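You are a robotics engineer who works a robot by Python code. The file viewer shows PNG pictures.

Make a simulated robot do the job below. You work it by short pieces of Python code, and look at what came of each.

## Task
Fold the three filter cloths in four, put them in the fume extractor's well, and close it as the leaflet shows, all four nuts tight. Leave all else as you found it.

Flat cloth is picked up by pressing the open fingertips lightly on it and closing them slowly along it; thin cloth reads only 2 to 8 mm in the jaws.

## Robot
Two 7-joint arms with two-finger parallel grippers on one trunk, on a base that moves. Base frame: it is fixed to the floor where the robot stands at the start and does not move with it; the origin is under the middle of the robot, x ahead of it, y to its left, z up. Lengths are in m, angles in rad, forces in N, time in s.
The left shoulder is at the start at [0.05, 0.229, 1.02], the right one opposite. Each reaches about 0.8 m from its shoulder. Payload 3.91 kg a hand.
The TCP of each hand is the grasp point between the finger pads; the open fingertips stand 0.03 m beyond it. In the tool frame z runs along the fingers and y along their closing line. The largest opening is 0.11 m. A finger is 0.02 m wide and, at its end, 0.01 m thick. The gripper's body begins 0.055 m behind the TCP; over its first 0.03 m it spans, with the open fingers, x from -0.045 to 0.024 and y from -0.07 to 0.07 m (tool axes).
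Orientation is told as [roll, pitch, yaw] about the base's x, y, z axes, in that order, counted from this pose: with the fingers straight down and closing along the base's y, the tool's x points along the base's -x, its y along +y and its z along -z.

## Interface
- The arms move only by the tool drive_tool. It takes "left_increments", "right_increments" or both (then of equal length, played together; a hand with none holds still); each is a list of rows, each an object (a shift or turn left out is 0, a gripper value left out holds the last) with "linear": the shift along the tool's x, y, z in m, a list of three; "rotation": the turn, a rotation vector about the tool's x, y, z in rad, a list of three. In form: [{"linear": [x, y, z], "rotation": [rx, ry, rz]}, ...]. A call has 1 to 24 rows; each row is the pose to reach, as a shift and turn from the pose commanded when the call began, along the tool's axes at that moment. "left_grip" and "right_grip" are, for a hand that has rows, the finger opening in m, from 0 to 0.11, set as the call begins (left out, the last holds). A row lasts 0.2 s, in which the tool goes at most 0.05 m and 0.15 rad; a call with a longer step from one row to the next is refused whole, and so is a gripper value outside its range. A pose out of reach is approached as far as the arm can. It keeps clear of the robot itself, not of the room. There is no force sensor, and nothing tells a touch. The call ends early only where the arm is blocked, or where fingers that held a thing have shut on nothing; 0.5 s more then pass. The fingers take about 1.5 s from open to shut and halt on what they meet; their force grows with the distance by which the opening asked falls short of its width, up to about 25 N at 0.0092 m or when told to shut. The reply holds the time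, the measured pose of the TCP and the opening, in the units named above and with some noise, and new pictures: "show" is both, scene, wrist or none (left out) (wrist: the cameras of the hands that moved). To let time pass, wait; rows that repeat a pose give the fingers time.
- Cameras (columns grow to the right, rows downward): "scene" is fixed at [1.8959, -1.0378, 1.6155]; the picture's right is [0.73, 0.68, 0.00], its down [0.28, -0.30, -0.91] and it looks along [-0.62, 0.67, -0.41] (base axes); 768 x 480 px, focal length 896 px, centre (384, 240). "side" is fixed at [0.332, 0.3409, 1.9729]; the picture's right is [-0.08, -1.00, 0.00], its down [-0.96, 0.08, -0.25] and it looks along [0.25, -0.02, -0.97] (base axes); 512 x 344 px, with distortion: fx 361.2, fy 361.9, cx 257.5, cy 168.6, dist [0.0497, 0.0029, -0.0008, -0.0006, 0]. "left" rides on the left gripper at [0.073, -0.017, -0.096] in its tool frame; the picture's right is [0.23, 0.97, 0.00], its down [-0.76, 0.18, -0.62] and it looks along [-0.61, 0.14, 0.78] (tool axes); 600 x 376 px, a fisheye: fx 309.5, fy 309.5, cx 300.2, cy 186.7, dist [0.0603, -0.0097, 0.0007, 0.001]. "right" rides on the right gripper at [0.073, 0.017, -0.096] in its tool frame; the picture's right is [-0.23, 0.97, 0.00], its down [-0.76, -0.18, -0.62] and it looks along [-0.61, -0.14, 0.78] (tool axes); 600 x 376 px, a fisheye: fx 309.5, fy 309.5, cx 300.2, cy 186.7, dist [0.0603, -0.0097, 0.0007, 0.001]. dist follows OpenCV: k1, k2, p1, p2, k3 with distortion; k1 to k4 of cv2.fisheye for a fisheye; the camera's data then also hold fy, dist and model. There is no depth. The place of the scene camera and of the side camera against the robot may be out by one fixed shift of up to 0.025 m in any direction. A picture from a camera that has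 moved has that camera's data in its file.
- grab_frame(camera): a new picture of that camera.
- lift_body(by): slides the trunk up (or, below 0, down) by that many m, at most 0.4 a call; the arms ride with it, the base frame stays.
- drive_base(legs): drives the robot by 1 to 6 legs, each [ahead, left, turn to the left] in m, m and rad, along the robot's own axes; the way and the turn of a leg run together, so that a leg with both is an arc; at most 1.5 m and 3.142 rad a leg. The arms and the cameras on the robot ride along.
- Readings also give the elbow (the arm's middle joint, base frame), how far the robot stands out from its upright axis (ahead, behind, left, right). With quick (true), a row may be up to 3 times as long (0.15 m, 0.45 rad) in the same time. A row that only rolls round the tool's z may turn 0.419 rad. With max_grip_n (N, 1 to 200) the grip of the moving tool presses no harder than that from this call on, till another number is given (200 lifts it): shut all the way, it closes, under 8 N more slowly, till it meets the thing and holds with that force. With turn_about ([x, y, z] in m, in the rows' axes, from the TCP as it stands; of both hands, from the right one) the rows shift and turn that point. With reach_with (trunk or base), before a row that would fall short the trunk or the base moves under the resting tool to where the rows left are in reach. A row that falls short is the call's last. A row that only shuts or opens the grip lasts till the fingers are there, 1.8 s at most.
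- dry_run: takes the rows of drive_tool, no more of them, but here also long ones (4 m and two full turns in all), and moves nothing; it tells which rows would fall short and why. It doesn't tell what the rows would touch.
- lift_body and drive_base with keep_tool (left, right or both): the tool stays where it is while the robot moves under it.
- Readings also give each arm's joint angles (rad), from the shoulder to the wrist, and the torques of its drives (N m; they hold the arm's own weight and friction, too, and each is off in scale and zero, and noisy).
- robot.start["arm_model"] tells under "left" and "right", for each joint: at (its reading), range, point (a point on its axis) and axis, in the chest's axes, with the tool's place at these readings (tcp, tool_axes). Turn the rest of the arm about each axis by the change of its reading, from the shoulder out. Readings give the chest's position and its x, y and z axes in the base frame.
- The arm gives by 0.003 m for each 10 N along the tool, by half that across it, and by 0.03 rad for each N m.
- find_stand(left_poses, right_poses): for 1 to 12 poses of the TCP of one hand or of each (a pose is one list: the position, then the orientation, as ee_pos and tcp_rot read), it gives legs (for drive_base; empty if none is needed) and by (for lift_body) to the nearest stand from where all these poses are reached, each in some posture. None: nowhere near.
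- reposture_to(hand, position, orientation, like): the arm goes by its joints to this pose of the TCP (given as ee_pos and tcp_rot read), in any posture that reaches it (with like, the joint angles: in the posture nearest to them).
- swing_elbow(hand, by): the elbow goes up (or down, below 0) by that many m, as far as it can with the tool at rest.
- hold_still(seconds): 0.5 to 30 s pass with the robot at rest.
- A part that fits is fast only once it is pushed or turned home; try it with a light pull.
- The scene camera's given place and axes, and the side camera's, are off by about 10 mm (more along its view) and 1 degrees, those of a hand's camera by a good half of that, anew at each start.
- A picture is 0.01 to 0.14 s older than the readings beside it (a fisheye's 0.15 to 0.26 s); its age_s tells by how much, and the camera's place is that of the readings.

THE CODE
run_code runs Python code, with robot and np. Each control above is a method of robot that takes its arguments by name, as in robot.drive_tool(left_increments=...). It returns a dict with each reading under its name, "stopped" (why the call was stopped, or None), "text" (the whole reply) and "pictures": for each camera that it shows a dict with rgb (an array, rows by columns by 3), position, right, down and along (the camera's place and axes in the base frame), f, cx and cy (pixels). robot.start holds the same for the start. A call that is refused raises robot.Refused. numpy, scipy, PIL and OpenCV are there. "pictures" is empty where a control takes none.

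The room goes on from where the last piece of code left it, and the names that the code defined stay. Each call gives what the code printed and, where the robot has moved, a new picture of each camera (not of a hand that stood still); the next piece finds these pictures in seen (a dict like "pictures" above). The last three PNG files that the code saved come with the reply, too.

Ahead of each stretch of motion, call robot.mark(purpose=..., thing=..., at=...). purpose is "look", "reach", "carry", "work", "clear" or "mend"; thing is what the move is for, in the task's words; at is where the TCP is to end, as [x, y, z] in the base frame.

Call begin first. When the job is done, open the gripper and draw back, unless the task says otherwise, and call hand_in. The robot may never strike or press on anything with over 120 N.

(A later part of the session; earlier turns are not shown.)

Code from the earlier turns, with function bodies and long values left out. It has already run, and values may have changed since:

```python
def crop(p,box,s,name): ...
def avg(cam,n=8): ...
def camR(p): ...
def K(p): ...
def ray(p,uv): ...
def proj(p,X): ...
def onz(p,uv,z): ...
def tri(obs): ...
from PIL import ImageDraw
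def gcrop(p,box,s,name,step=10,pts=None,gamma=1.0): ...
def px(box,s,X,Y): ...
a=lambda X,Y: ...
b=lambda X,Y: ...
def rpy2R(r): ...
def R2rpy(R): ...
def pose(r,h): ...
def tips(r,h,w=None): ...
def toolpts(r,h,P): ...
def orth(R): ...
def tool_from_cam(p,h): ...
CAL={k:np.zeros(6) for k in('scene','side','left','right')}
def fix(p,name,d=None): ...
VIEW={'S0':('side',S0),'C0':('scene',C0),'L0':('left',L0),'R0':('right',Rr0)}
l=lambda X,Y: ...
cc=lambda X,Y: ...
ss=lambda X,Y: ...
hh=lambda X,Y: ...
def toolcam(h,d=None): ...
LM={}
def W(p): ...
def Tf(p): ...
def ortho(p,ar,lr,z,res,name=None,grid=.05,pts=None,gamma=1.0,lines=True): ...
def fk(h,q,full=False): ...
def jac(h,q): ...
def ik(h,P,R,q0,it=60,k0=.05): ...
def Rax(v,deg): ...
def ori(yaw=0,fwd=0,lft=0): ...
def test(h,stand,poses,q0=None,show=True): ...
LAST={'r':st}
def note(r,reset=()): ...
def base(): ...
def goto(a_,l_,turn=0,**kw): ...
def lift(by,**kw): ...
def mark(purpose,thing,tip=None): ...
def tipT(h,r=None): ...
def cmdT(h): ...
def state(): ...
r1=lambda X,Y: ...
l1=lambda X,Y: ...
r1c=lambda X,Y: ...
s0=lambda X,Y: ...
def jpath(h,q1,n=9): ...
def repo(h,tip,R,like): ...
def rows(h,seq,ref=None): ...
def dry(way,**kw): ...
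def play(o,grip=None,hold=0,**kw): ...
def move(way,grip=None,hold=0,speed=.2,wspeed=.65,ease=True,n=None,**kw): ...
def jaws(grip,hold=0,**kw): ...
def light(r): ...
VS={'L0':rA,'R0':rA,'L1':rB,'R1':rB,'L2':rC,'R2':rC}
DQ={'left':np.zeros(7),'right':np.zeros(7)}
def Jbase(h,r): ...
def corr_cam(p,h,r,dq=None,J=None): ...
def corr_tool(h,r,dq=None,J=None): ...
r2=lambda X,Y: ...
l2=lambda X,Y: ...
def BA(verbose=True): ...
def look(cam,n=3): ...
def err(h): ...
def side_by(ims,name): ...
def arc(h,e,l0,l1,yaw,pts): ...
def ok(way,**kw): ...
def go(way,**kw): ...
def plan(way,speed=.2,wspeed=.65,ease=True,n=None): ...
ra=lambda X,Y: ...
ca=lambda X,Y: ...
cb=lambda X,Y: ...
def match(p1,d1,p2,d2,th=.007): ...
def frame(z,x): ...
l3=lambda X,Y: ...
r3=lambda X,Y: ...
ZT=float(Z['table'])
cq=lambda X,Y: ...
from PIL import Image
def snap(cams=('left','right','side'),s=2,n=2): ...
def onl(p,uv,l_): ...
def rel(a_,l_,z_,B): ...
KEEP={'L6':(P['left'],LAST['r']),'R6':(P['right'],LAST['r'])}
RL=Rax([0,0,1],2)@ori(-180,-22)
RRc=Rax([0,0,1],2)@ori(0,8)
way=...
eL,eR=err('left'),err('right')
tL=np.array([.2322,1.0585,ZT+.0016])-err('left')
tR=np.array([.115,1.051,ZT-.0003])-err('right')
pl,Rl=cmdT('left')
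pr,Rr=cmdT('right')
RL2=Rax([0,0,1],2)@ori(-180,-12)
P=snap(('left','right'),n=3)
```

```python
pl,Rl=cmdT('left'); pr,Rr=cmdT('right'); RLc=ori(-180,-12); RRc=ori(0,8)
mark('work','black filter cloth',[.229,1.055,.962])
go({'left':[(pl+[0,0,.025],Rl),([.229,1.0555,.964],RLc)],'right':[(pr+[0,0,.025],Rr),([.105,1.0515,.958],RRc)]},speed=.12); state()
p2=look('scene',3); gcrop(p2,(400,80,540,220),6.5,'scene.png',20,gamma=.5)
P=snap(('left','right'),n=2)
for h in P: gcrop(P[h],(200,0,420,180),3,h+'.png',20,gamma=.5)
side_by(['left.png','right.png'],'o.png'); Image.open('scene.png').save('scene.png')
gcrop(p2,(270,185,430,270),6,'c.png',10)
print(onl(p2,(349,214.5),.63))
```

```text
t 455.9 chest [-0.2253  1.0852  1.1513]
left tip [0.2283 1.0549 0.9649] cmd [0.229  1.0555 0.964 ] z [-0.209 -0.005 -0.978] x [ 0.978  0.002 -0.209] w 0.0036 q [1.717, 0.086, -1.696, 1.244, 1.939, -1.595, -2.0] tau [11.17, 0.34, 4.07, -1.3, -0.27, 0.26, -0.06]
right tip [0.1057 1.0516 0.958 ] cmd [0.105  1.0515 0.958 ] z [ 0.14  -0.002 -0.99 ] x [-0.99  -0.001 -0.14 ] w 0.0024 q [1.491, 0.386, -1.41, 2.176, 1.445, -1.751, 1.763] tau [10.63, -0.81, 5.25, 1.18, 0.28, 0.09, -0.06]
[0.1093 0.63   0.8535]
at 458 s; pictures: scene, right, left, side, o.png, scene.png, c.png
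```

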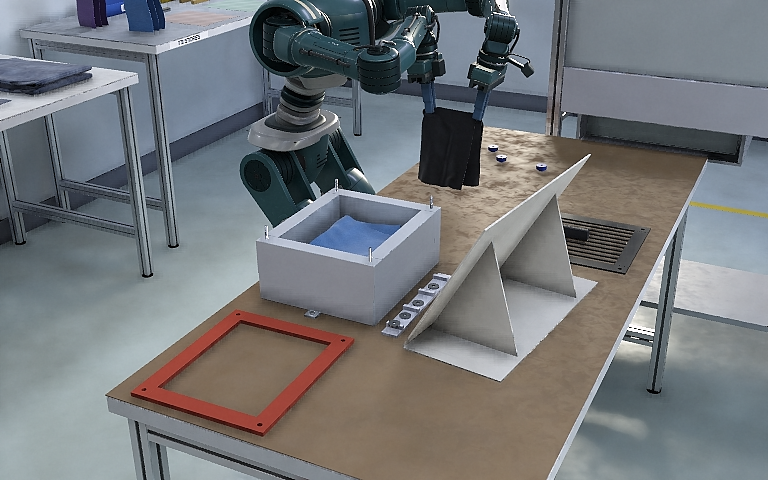

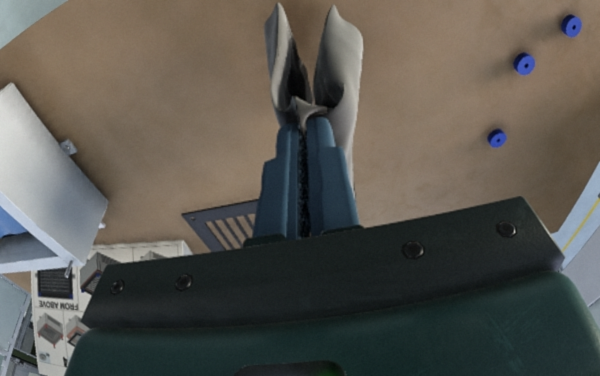

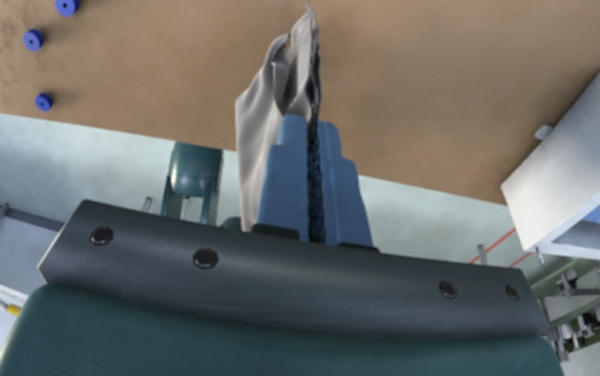

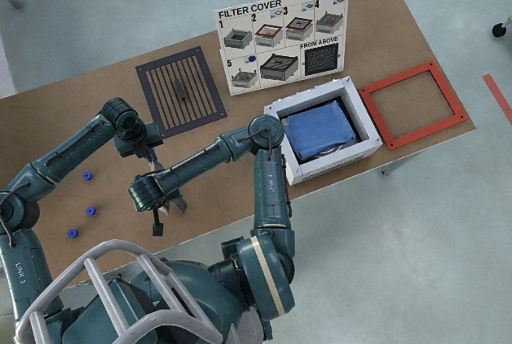

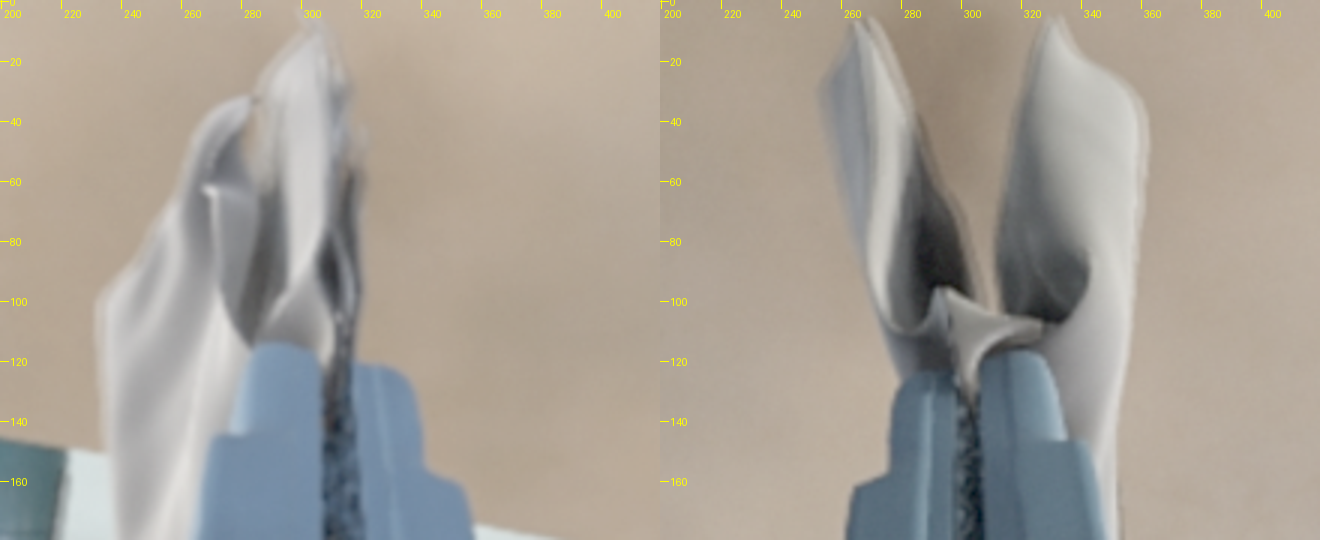

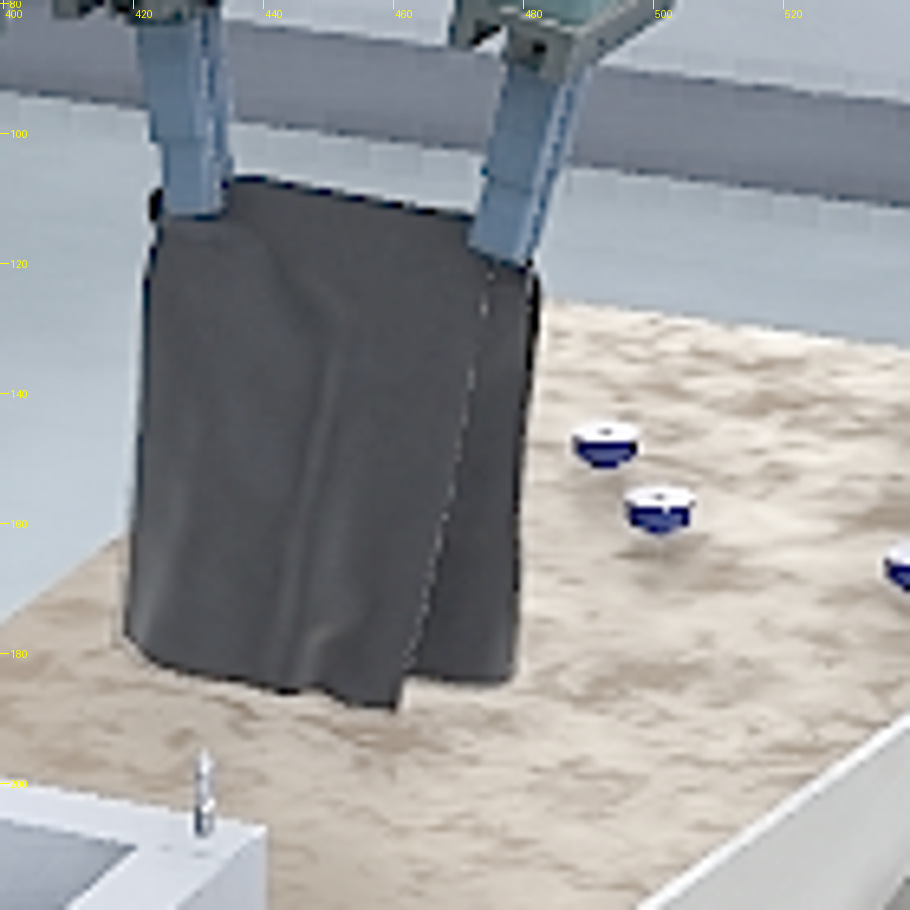

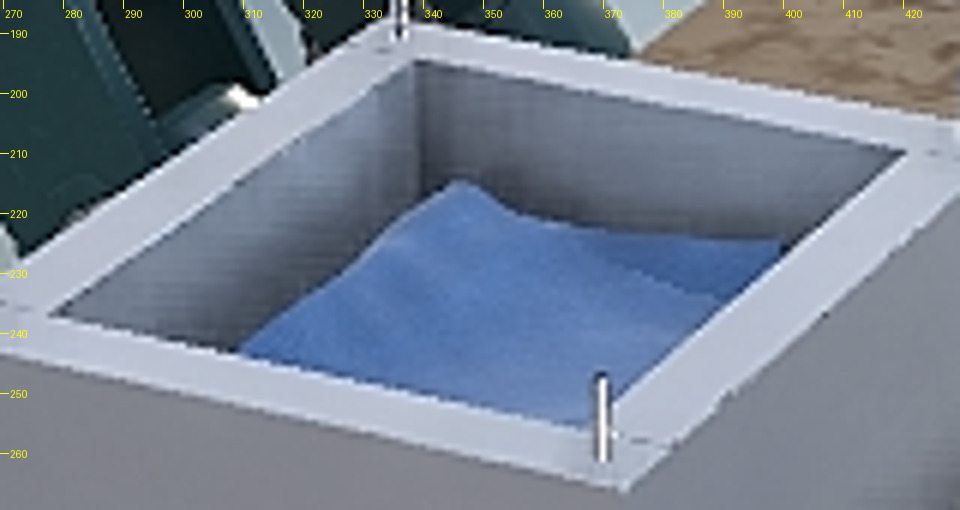

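```python
mark('carry','black filter cloth',[.228,.54,.964])
goto(-0.226,0.572); state()
P=snap(('left','right'),n=3)
KEEP['raw10']=({h:avg(h,3) for h in ('left','right')},LAST['r'])
for h in P: gcrop(P[h],(0,0,600,260),2,h+'.png',50,gamma=.6)
```

```text
base [-0.2287  0.5844  1.1514] head -0.0118
t 462.7 chest [-0.2287  0.5844  1.1514]
left tip [0.2244 0.5494 0.9643] cmd [0.2244 0.5494 0.9643] z [-0.209 -0.003 -0.978] x [ 0.978 -0.011 -0.209] w 0.0036 q [1.717, 0.087, -1.698, 1.246, 1.939, -1.593, -2.0] tau [11.55, 1.54, 4.34, -0.88, -0.22, 0.16, -0.05]
right tip [0.1015 0.5469 0.9577] cmd [0.1015 0.5469 0.9577] z [ 0.14  -0.003 -0.99 ] x [-0.99   0.009 -0.14 ] w 0.0024 q [1.489, 0.386, -1.41, 2.176, 1.443, -1.751, 1.763] tau [11.2, -0.76, 5.36, 0.86, 0.36, 0.03, -0.01]
at 463 s; pictures: scene, right, left, side, left.png, right.png
```

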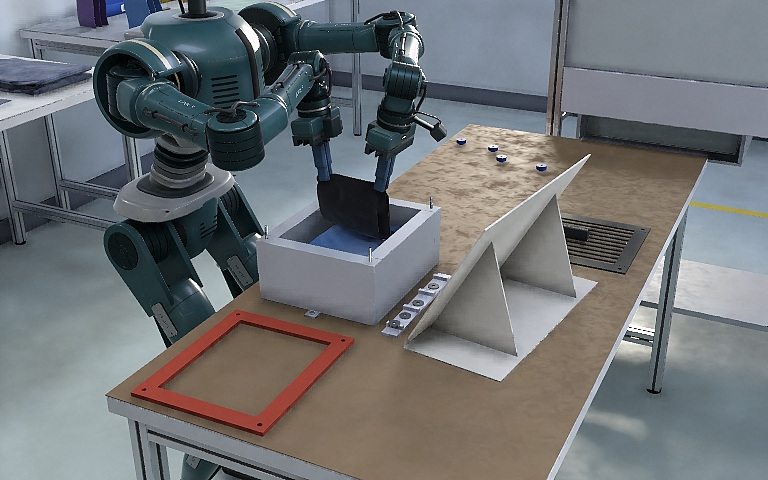

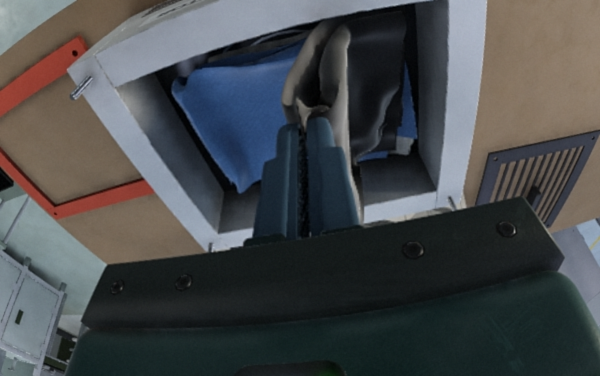

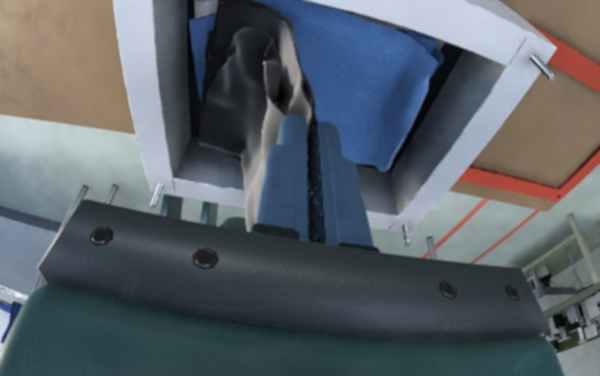

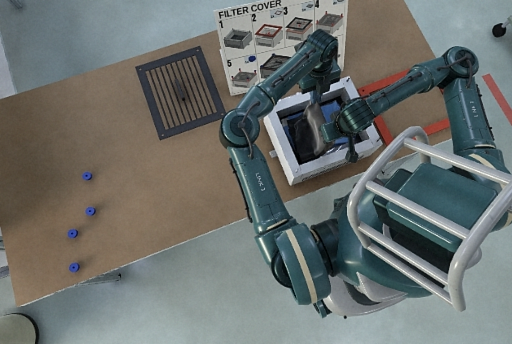

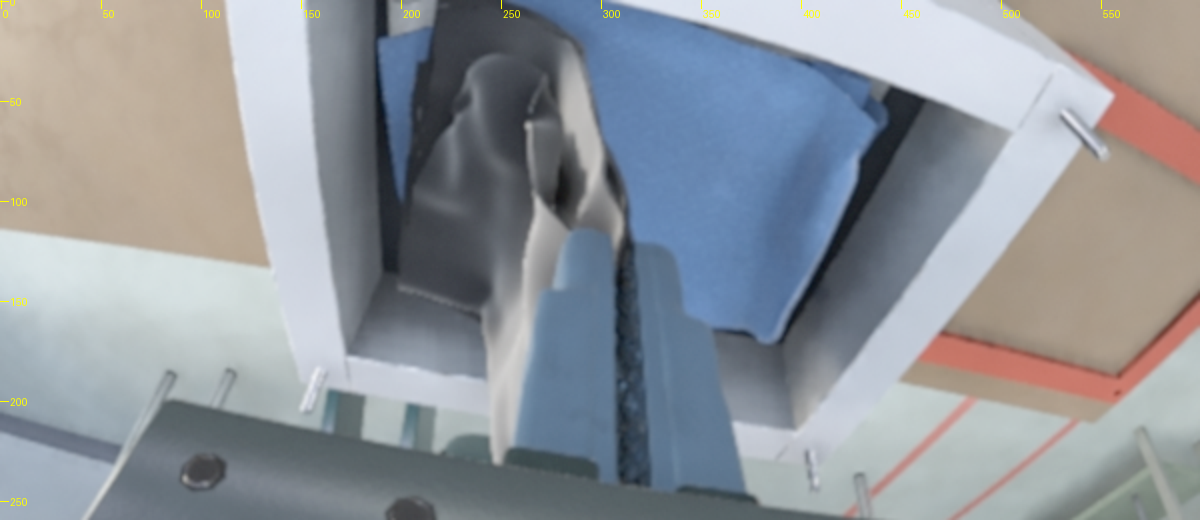

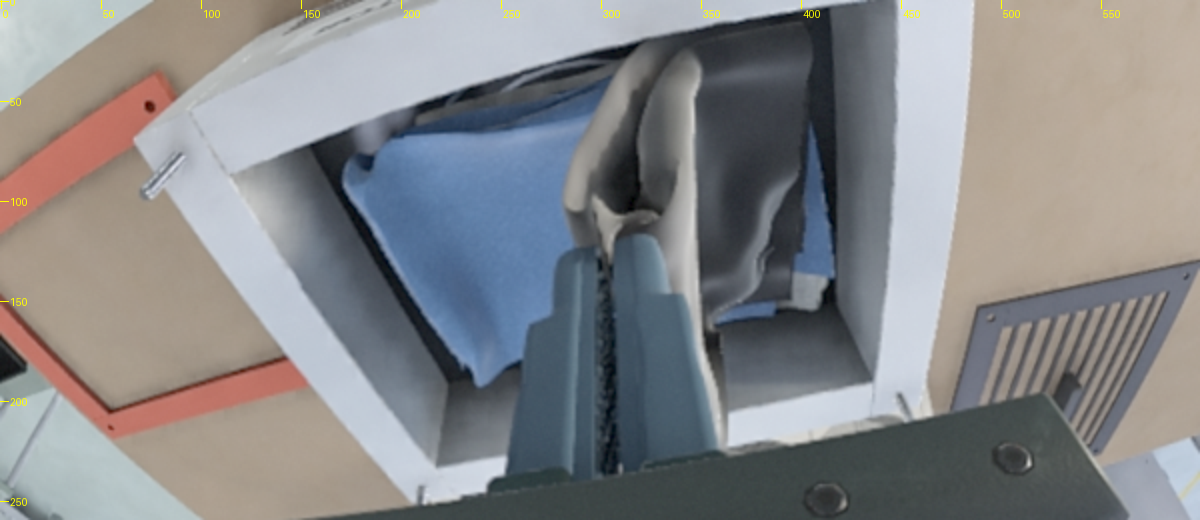

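```python
import inspect
state()
for h in ('left','right'):
    print(h, tipT(h), cmdT(h), err(h))
ps=snap(['scene','side','left','right'])
```

```text
t 462.7 chest [-0.2287  0.5844  1.1514]
left tip [0.2244 0.5494 0.9643] cmd [0.2244 0.5494 0.9643] z [-0.209 -0.003 -0.978] x [ 0.978 -0.011 -0.209] w 0.0036 q [1.717, 0.087, -1.698, 1.246, 1.939, -1.593, -2.0] tau [11.55, 1.54, 4.34, -0.88, -0.22, 0.16, -0.05]
right tip [0.1015 0.5469 0.9577] cmd [0.1015 0.5469 0.9577] z [ 0.14  -0.003 -0.99 ] x [-0.99   0.009 -0.14 ] w 0.0024 q [1.489, 0.386, -1.41, 2.176, 1.443, -1.751, 1.763] tau [11.2, -0.76, 5.36, 0.86, 0.36, 0.03, -0.01]
left (array([0.2244, 0.5494, 0.9643]), array([[ 0.9778, -0.0103, -0.2095],
       [-0.0111, -0.9999, -0.0026],
       [-0.2094,  0.0049, -0.9778]])) (array([0.2244, 0.5494, 0.9643]), array([[ 0.9778, -0.0103, -0.2095],
       [-0.0111, -0.9999, -0.0026],
       [-0.2094,  0.0049, -0.9778]])) [-0.0014 -0.0013 -0.0021]
right (array([0.1015, 0.5469, 0.9577]), array([[-0.9902,  0.0092,  0.1395],
       [ 0.0088,  1.    , -0.0032],
       [-0.1395, -0.002 , -0.9902]])) (array([0.1015, 0.5469, 0.9577]), array([[-0.9902,  0.0092,  0.1395],
       [ 0.0088,  1.    , -0.0032],
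       [-0.1395, -0.002 , -0.9902]])) [0.0021 0.0027 0.0034]
at 463 s; pictures: side.png, left.png, right.png
```

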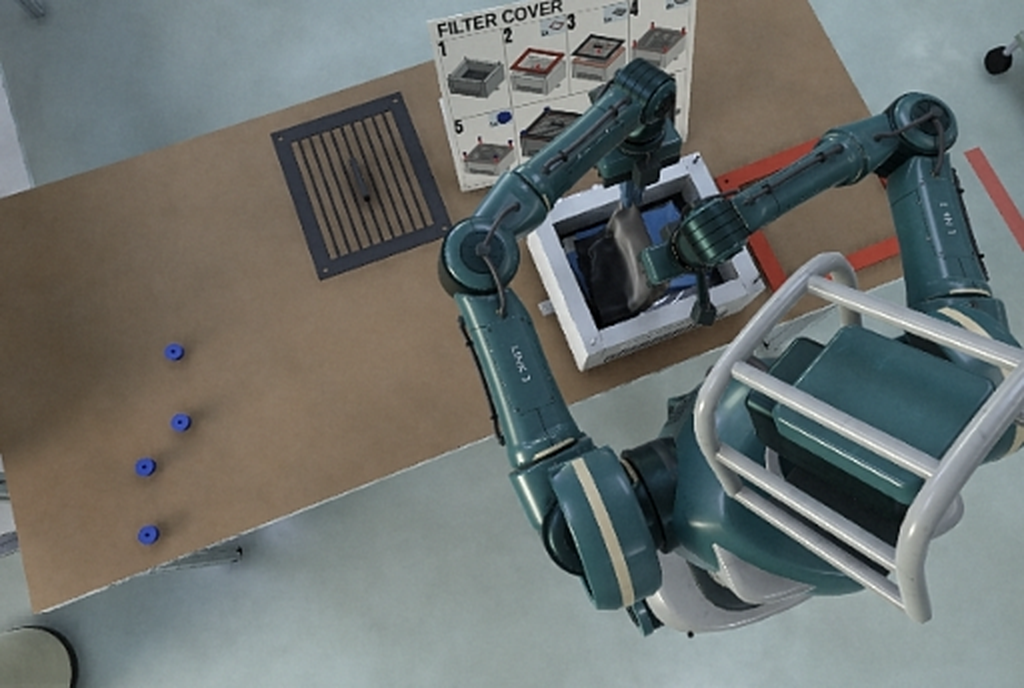

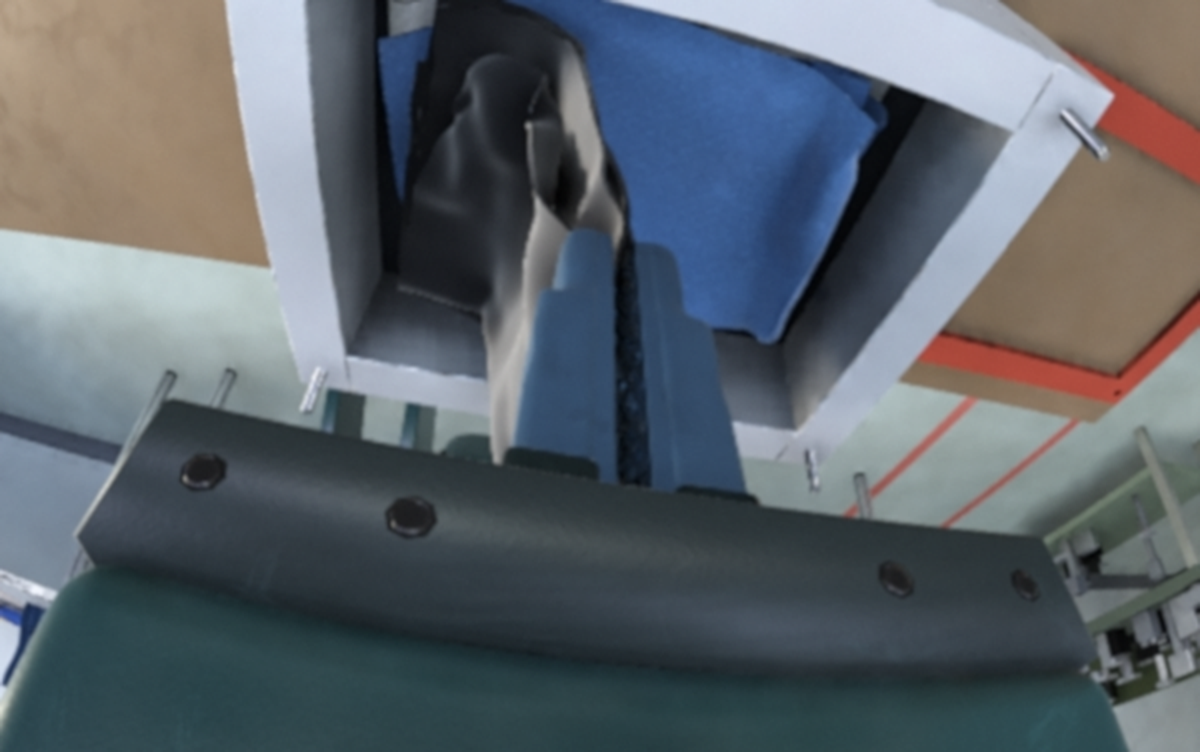

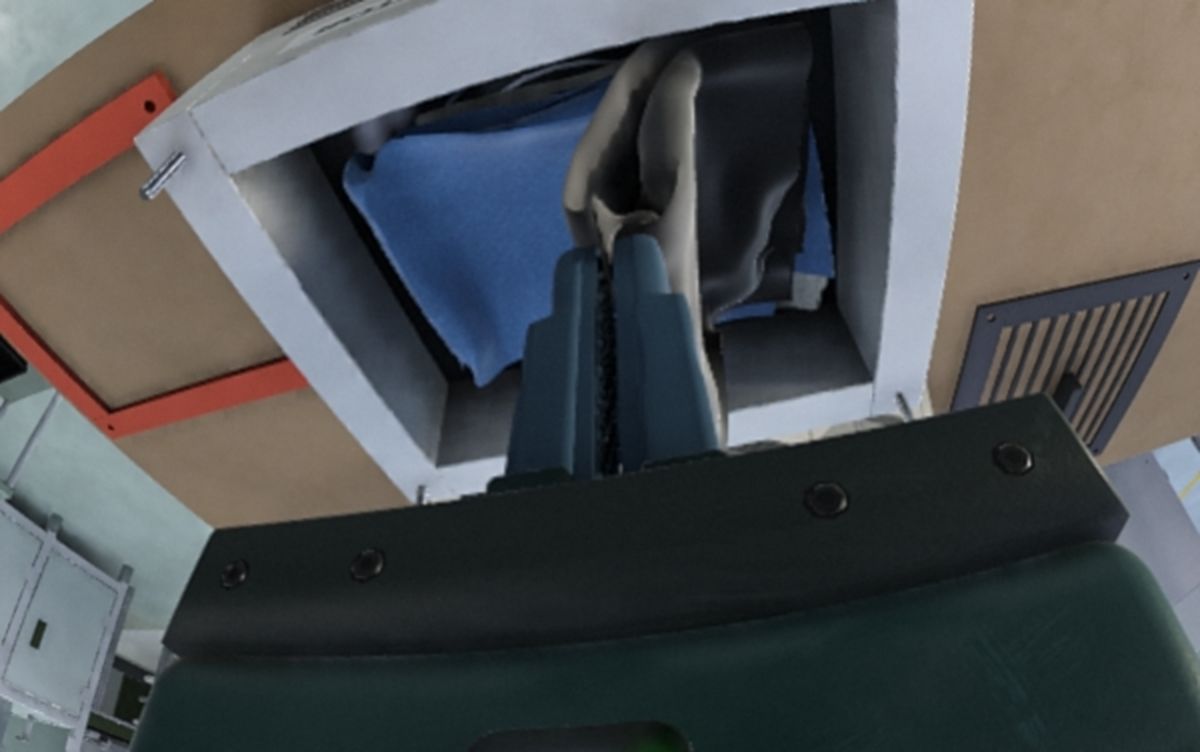

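```python
eL=np.array([-.0015,-.0016,-.002]); eR=np.array([.003,.0025,.0037])
wayL=[(np.array([.2260,.512,.925])-eL,RLc),(np.array([.2275,.480,.886])-eL,RLc),(np.array([.2280,.466,.864])-eL,RLc)]
wayR=[(np.array([.1040,.512,.922])-eR,ori(0,7)),(np.array([.1050,.480,.884])-eR,ori(0,5)),(np.array([.1060,.466,.863])-eR,ori(0,4))]
print(ok({'left':wayL,'right':wayR},speed=.09))
mark('carry','black filter cloth into the well',wayL[-1][0])
r=go({'left':wayL,'right':wayR},speed=.09)
state()
ps=snap(['side','left','right'])
```

```text
True
t 465.0 chest [-0.2288  0.5839  1.1516]
left tip [0.2292 0.4673 0.8658] cmd [0.2295 0.4676 0.866 ] z [-0.211  0.001 -0.977] x [ 0.977  0.002 -0.211] w 0.0036 q [1.52, -0.23, -1.778, 0.843, 1.854, -1.496, -2.08] tau [11.59, 0.11, 3.22, -0.89, -0.28, 0.32, -0.09]
right tip [0.1033 0.4631 0.8597] cmd [0.103  0.4635 0.8593] z [ 0.072 -0.002 -0.997] x [-0.997  0.002 -0.072] w 0.0024 q [1.286, 0.709, -1.55, 2.248, 1.229, -1.578, 1.527] tau [9.36, 0.48, 4.39, 2.49, 0.42, 0.05, -0.05]
at 465 s; pictures: scene, right, left, side, side.png, left.png, right.png
```

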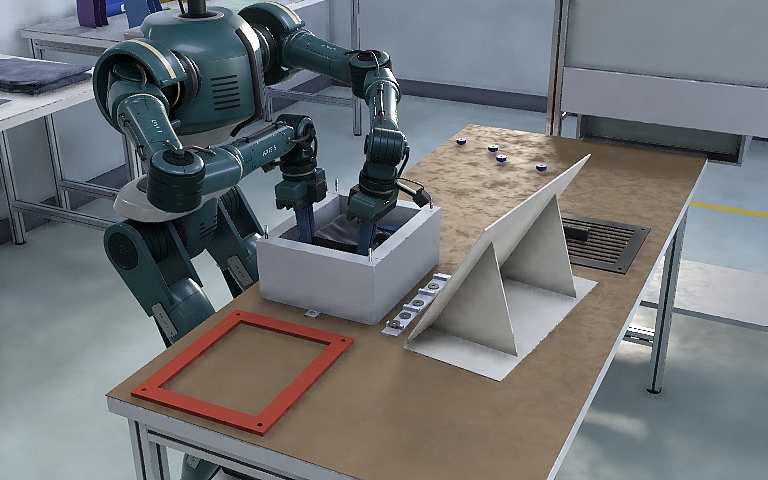

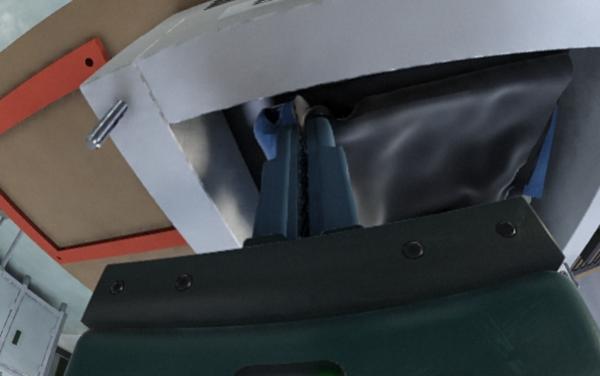

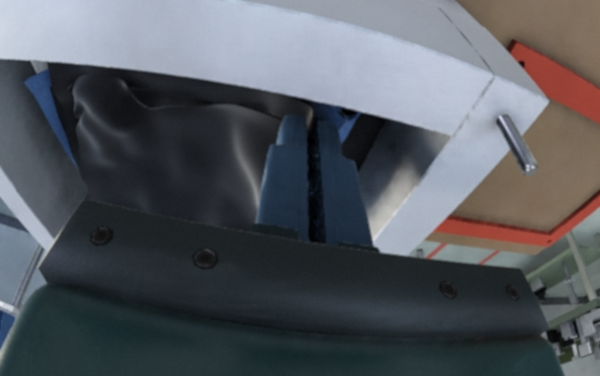

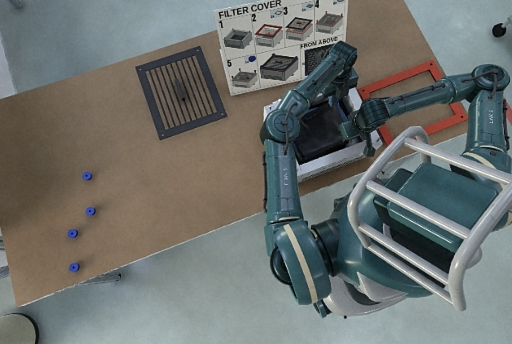

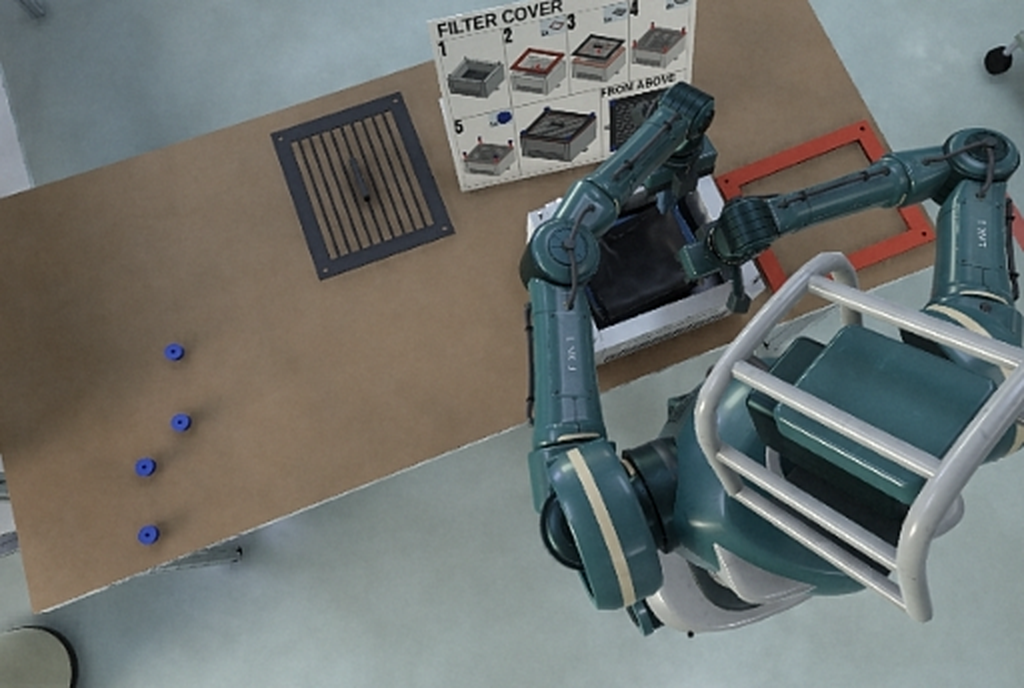

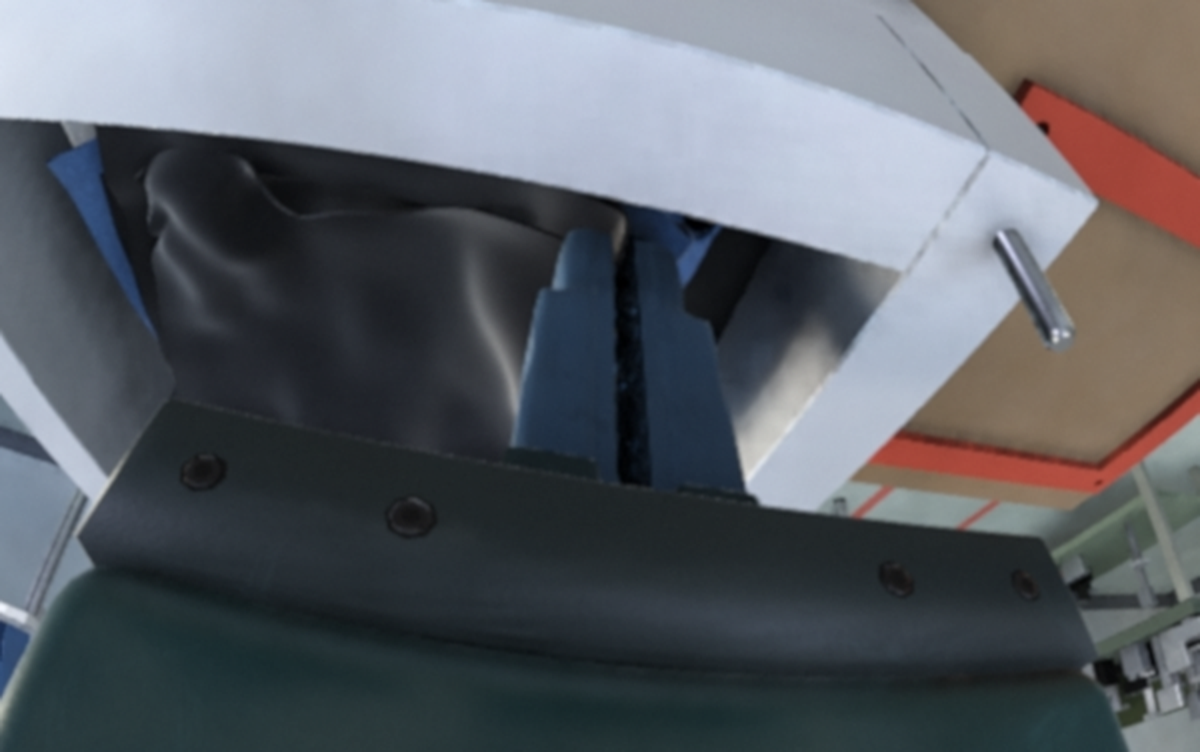

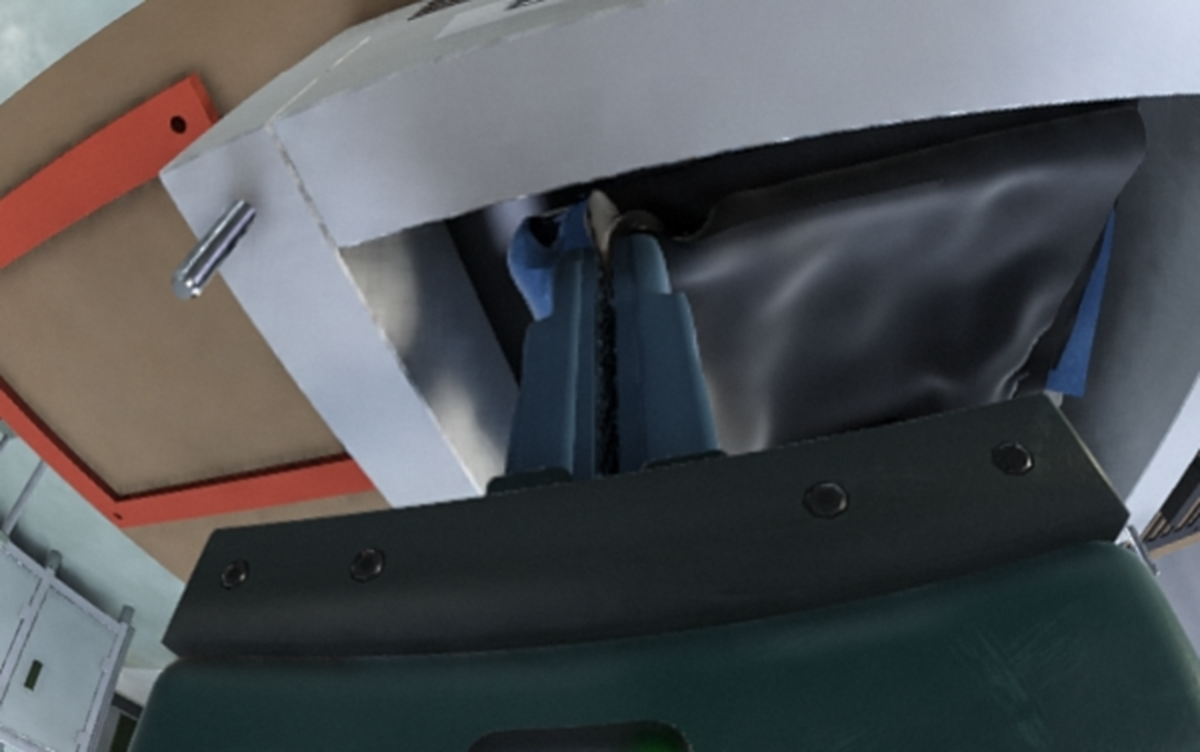

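```python
KEEP['raw11']=({h:avg(h,3) for h in ('left','right')},LAST['r'])
mark('clear','black filter cloth',[.229,.465,.93])
jaws({'left':.019,'right':.017})
pL,RL_=cmdT('left'); pR,RR_=cmdT('right')
r=go({'left':[(pL+[0,-.002,.02],RL_),(pL+[0,.002,.065],RL_)],'right':[(pR+[0,-.003,.02],RR_),(pR+[0,-.003,.07],RR_)]},speed=.09)
state()
ps=snap(['side','left','right'])
```

```text
t 467.4 chest [-0.2287  0.584   1.1518]
left tip [0.2297 0.4691 0.9313] cmd [0.2295 0.4696 0.931 ] z [-0.209  0.001 -0.978] x [ 0.978  0.002 -0.209] w 0.0195 q [1.623, -0.202, -1.691, 0.892, 1.881, -1.599, -2.046] tau [10.68, 0.72, 3.26, -0.28, 0.08, -0.05, 0.0]
right tip [0.1029 0.4602 0.9291] cmd [0.103  0.4605 0.9293] z [ 0.072 -0.003 -0.997] x [-0.997  0.004 -0.072] w 0.0174 q [1.428, 0.716, -1.435, 2.288, 1.445, -1.674, 1.546] tau [10.35, 0.03, 5.09, 0.54, -0.07, 0.04, -0.04]
at 467 s; pictures: scene, right, left, side, side.png, left.png, right.png
```

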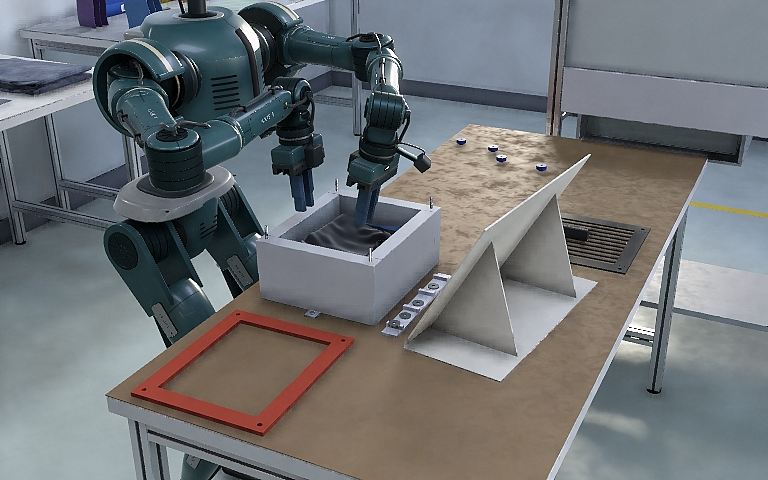

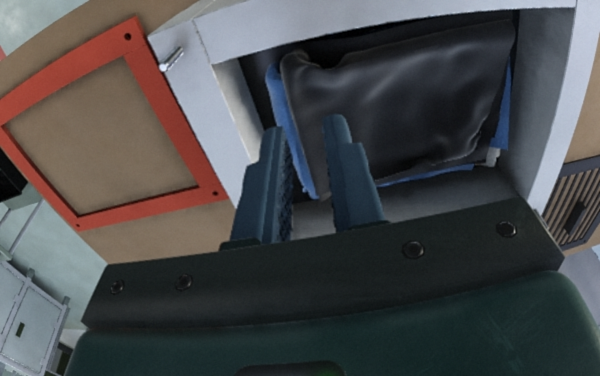

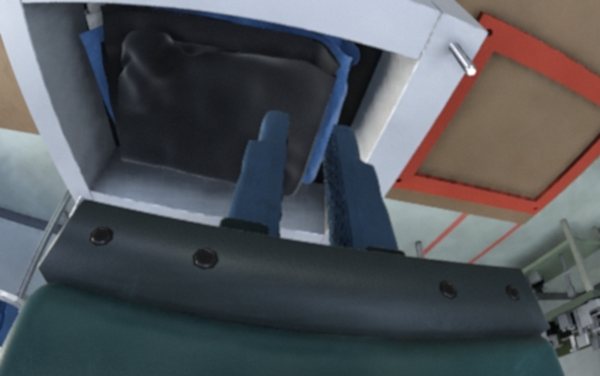

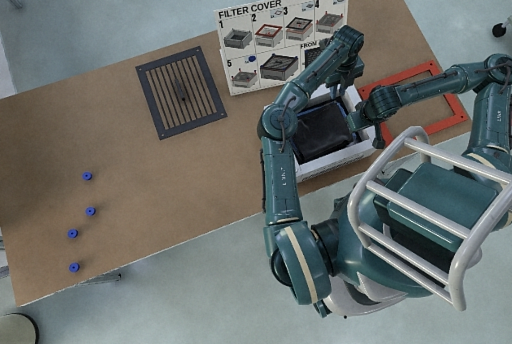

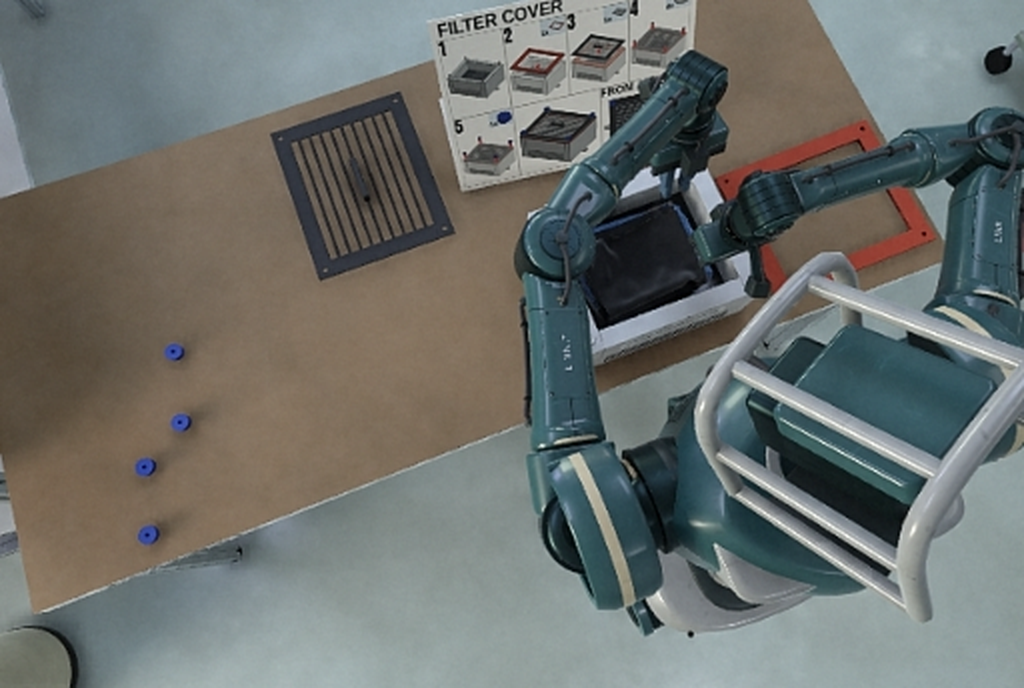

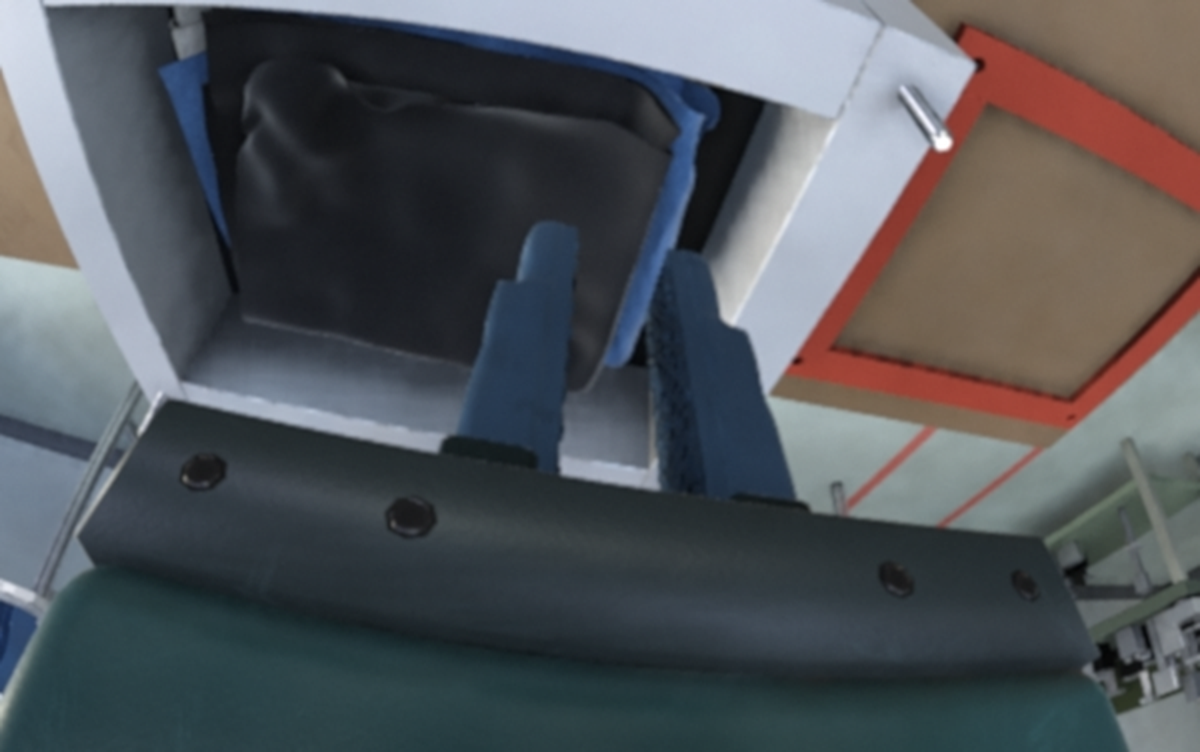

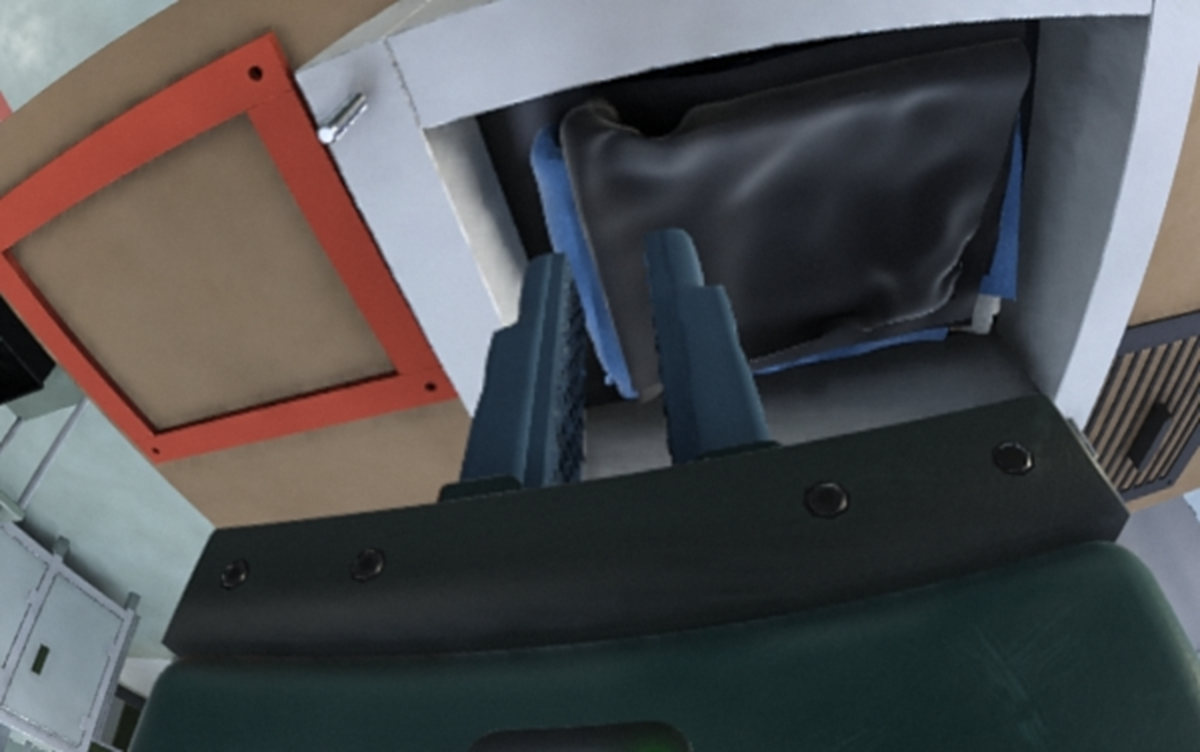

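```python
KEEP['raw12']=({h:avg(h,4) for h in ('left','right')},LAST['r'])
pl=look('left',4); pr=look('right',4); psd=look('side',4); psc=look('scene',4)
o1=ortho(pl,(0.04,0.30),(0.38,0.69),0.845,0.0005,'o1.png',grid=0.02,gamma=0.55)
o2=ortho(pr,(0.04,0.30),(0.38,0.69),0.845,0.0005,'o2.png',grid=0.02,gamma=0.55)
gcrop(psc,(240,160,460,330),5,'sc.png',20,gamma=0.7)
```

```text
at 467 s; pictures: o1.png, o2.png, sc.png
```

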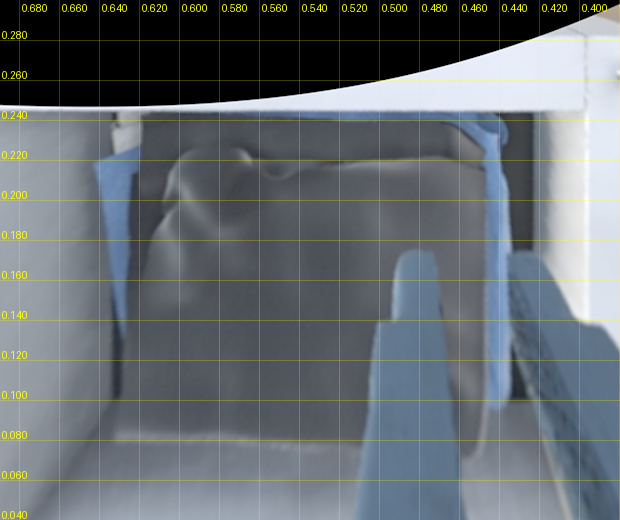

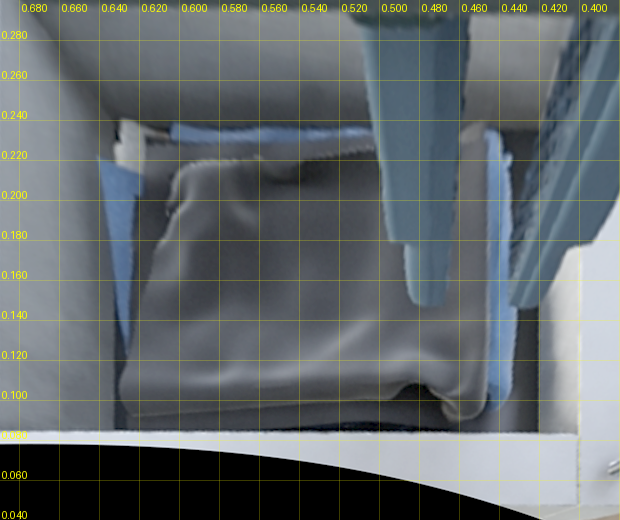

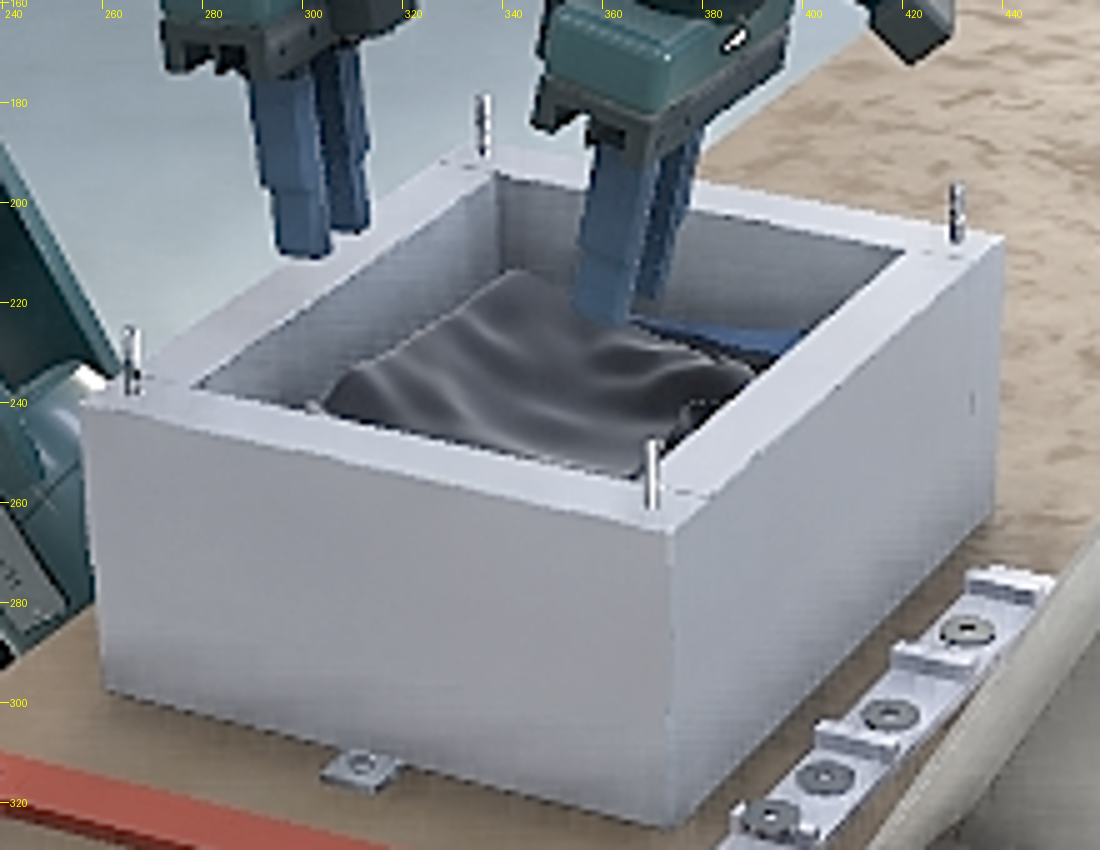

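```python
def addview(name,h,p,r):
    VIEW[name]=(h,p); VS[name]=r
for k in (7,8,9,10,11,12):
    d,rr=KEEP[f'raw{k}']
    for h in d: addview(f'{h[0].upper()}{k}',h,d[h],rr)
def vcal(v):
    h,p=VIEW[v]
    q=fix(corr_cam(p,h,VS[v]),h,CAL[h]+EV.get(v,0)) if h in DQ else fix(p,h)
    return q
EV={}
for n,(a_,l_) in {'NL':(.058,.669),'NR':(.058,.400),'FL':(.277,.669),'FR':(.277,.400)}.items():
    LM['stud_'+n]=W([a_,l_,.911])
def sheet(items,name,half=16,s=6,cols=6,gamma=1.0):
    """items: (view, landmark) -> crops about the predicted place"""
    T=[]
    for v,n in items:
        q=vcal(v) if isinstance(v,str) else v; X=LM[n] if isinstance(n,str) else n
        u=proj(q,X); c=np.round(u).astype(int); box=(c[0]-half,c[1]-half,c[0]+half,c[1]+half)
        gcrop(q,box,s,'/tmp/t.png',10,pts=[u],gamma=gamma); im=Image.open('/tmp/t.png').copy()
        ImageDraw.Draw(im).text((30,im.height-12),f'{v if isinstance(v,str) else ""} {n if isinstance(n,str) else ""}',fill=(0,255,255)); T.append(im)
    w=T[0].width; o=Image.new('RGB',(w*min(cols,len(T)),w*((len(T)+cols-1)//cols)))
    for i,im in enumerate(T): o.paste(im,(w*(i%cols),w*(i//cols)))
    o.save(name)
def vis(v,n,m=8):
    q=vcal(v); u=proj(q,LM[n]); H,Wd=q['rgb'].shape[:2]
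    return (m<u[0]<Wd-m) and (m<u[1]<H-m) and (LM[n]-q['position'])@q['along']>0 and (VIEW[v][0] not in DQ or u[1]<262)
hvs=[v for v in VIEW if VIEW[v][0] in DQ and v[1:] not in('0','1','2','3')]
it=[(v,n) for n in ('stud_NR','stud_FR','stud_NL','stud_FL') for v in hvs if vis(v,n) and np.linalg.norm(LM[n]-vcal(v)['position'])<.33]
print(len(it),it)
sheet(it[:20],'s1.png',half=18,s=6,cols=5)
if len(it)>20: sheet(it[20:40],'s2.png',half=18,s=6,cols=5)
```

```text
20 [('R5', 'stud_NR'), ('R7', 'stud_NR'), ('R8', 'stud_NR'), ('R10', 'stud_NR'), ('R11', 'stud_NR'), ('R12', 'stud_NR'), ('L5', 'stud_FR'), ('L7', 'stud_FR'), ('L8', 'stud_FR'), ('L10', 'stud_FR'), ('L11', 'stud_FR'), ('L12', 'stud_FR'), ('R4', 'stud_NL'), ('R5', 'stud_NL'), ('L8', 'stud_NL'), ('L9', 'stud_NL'), ('L10', 'stud_NL'), ('L4', 'stud_FL'), ('L5', 'stud_FL'), ('L9', 'stud_FL')]
at 467 s; pictures: t.png, s1.png
```

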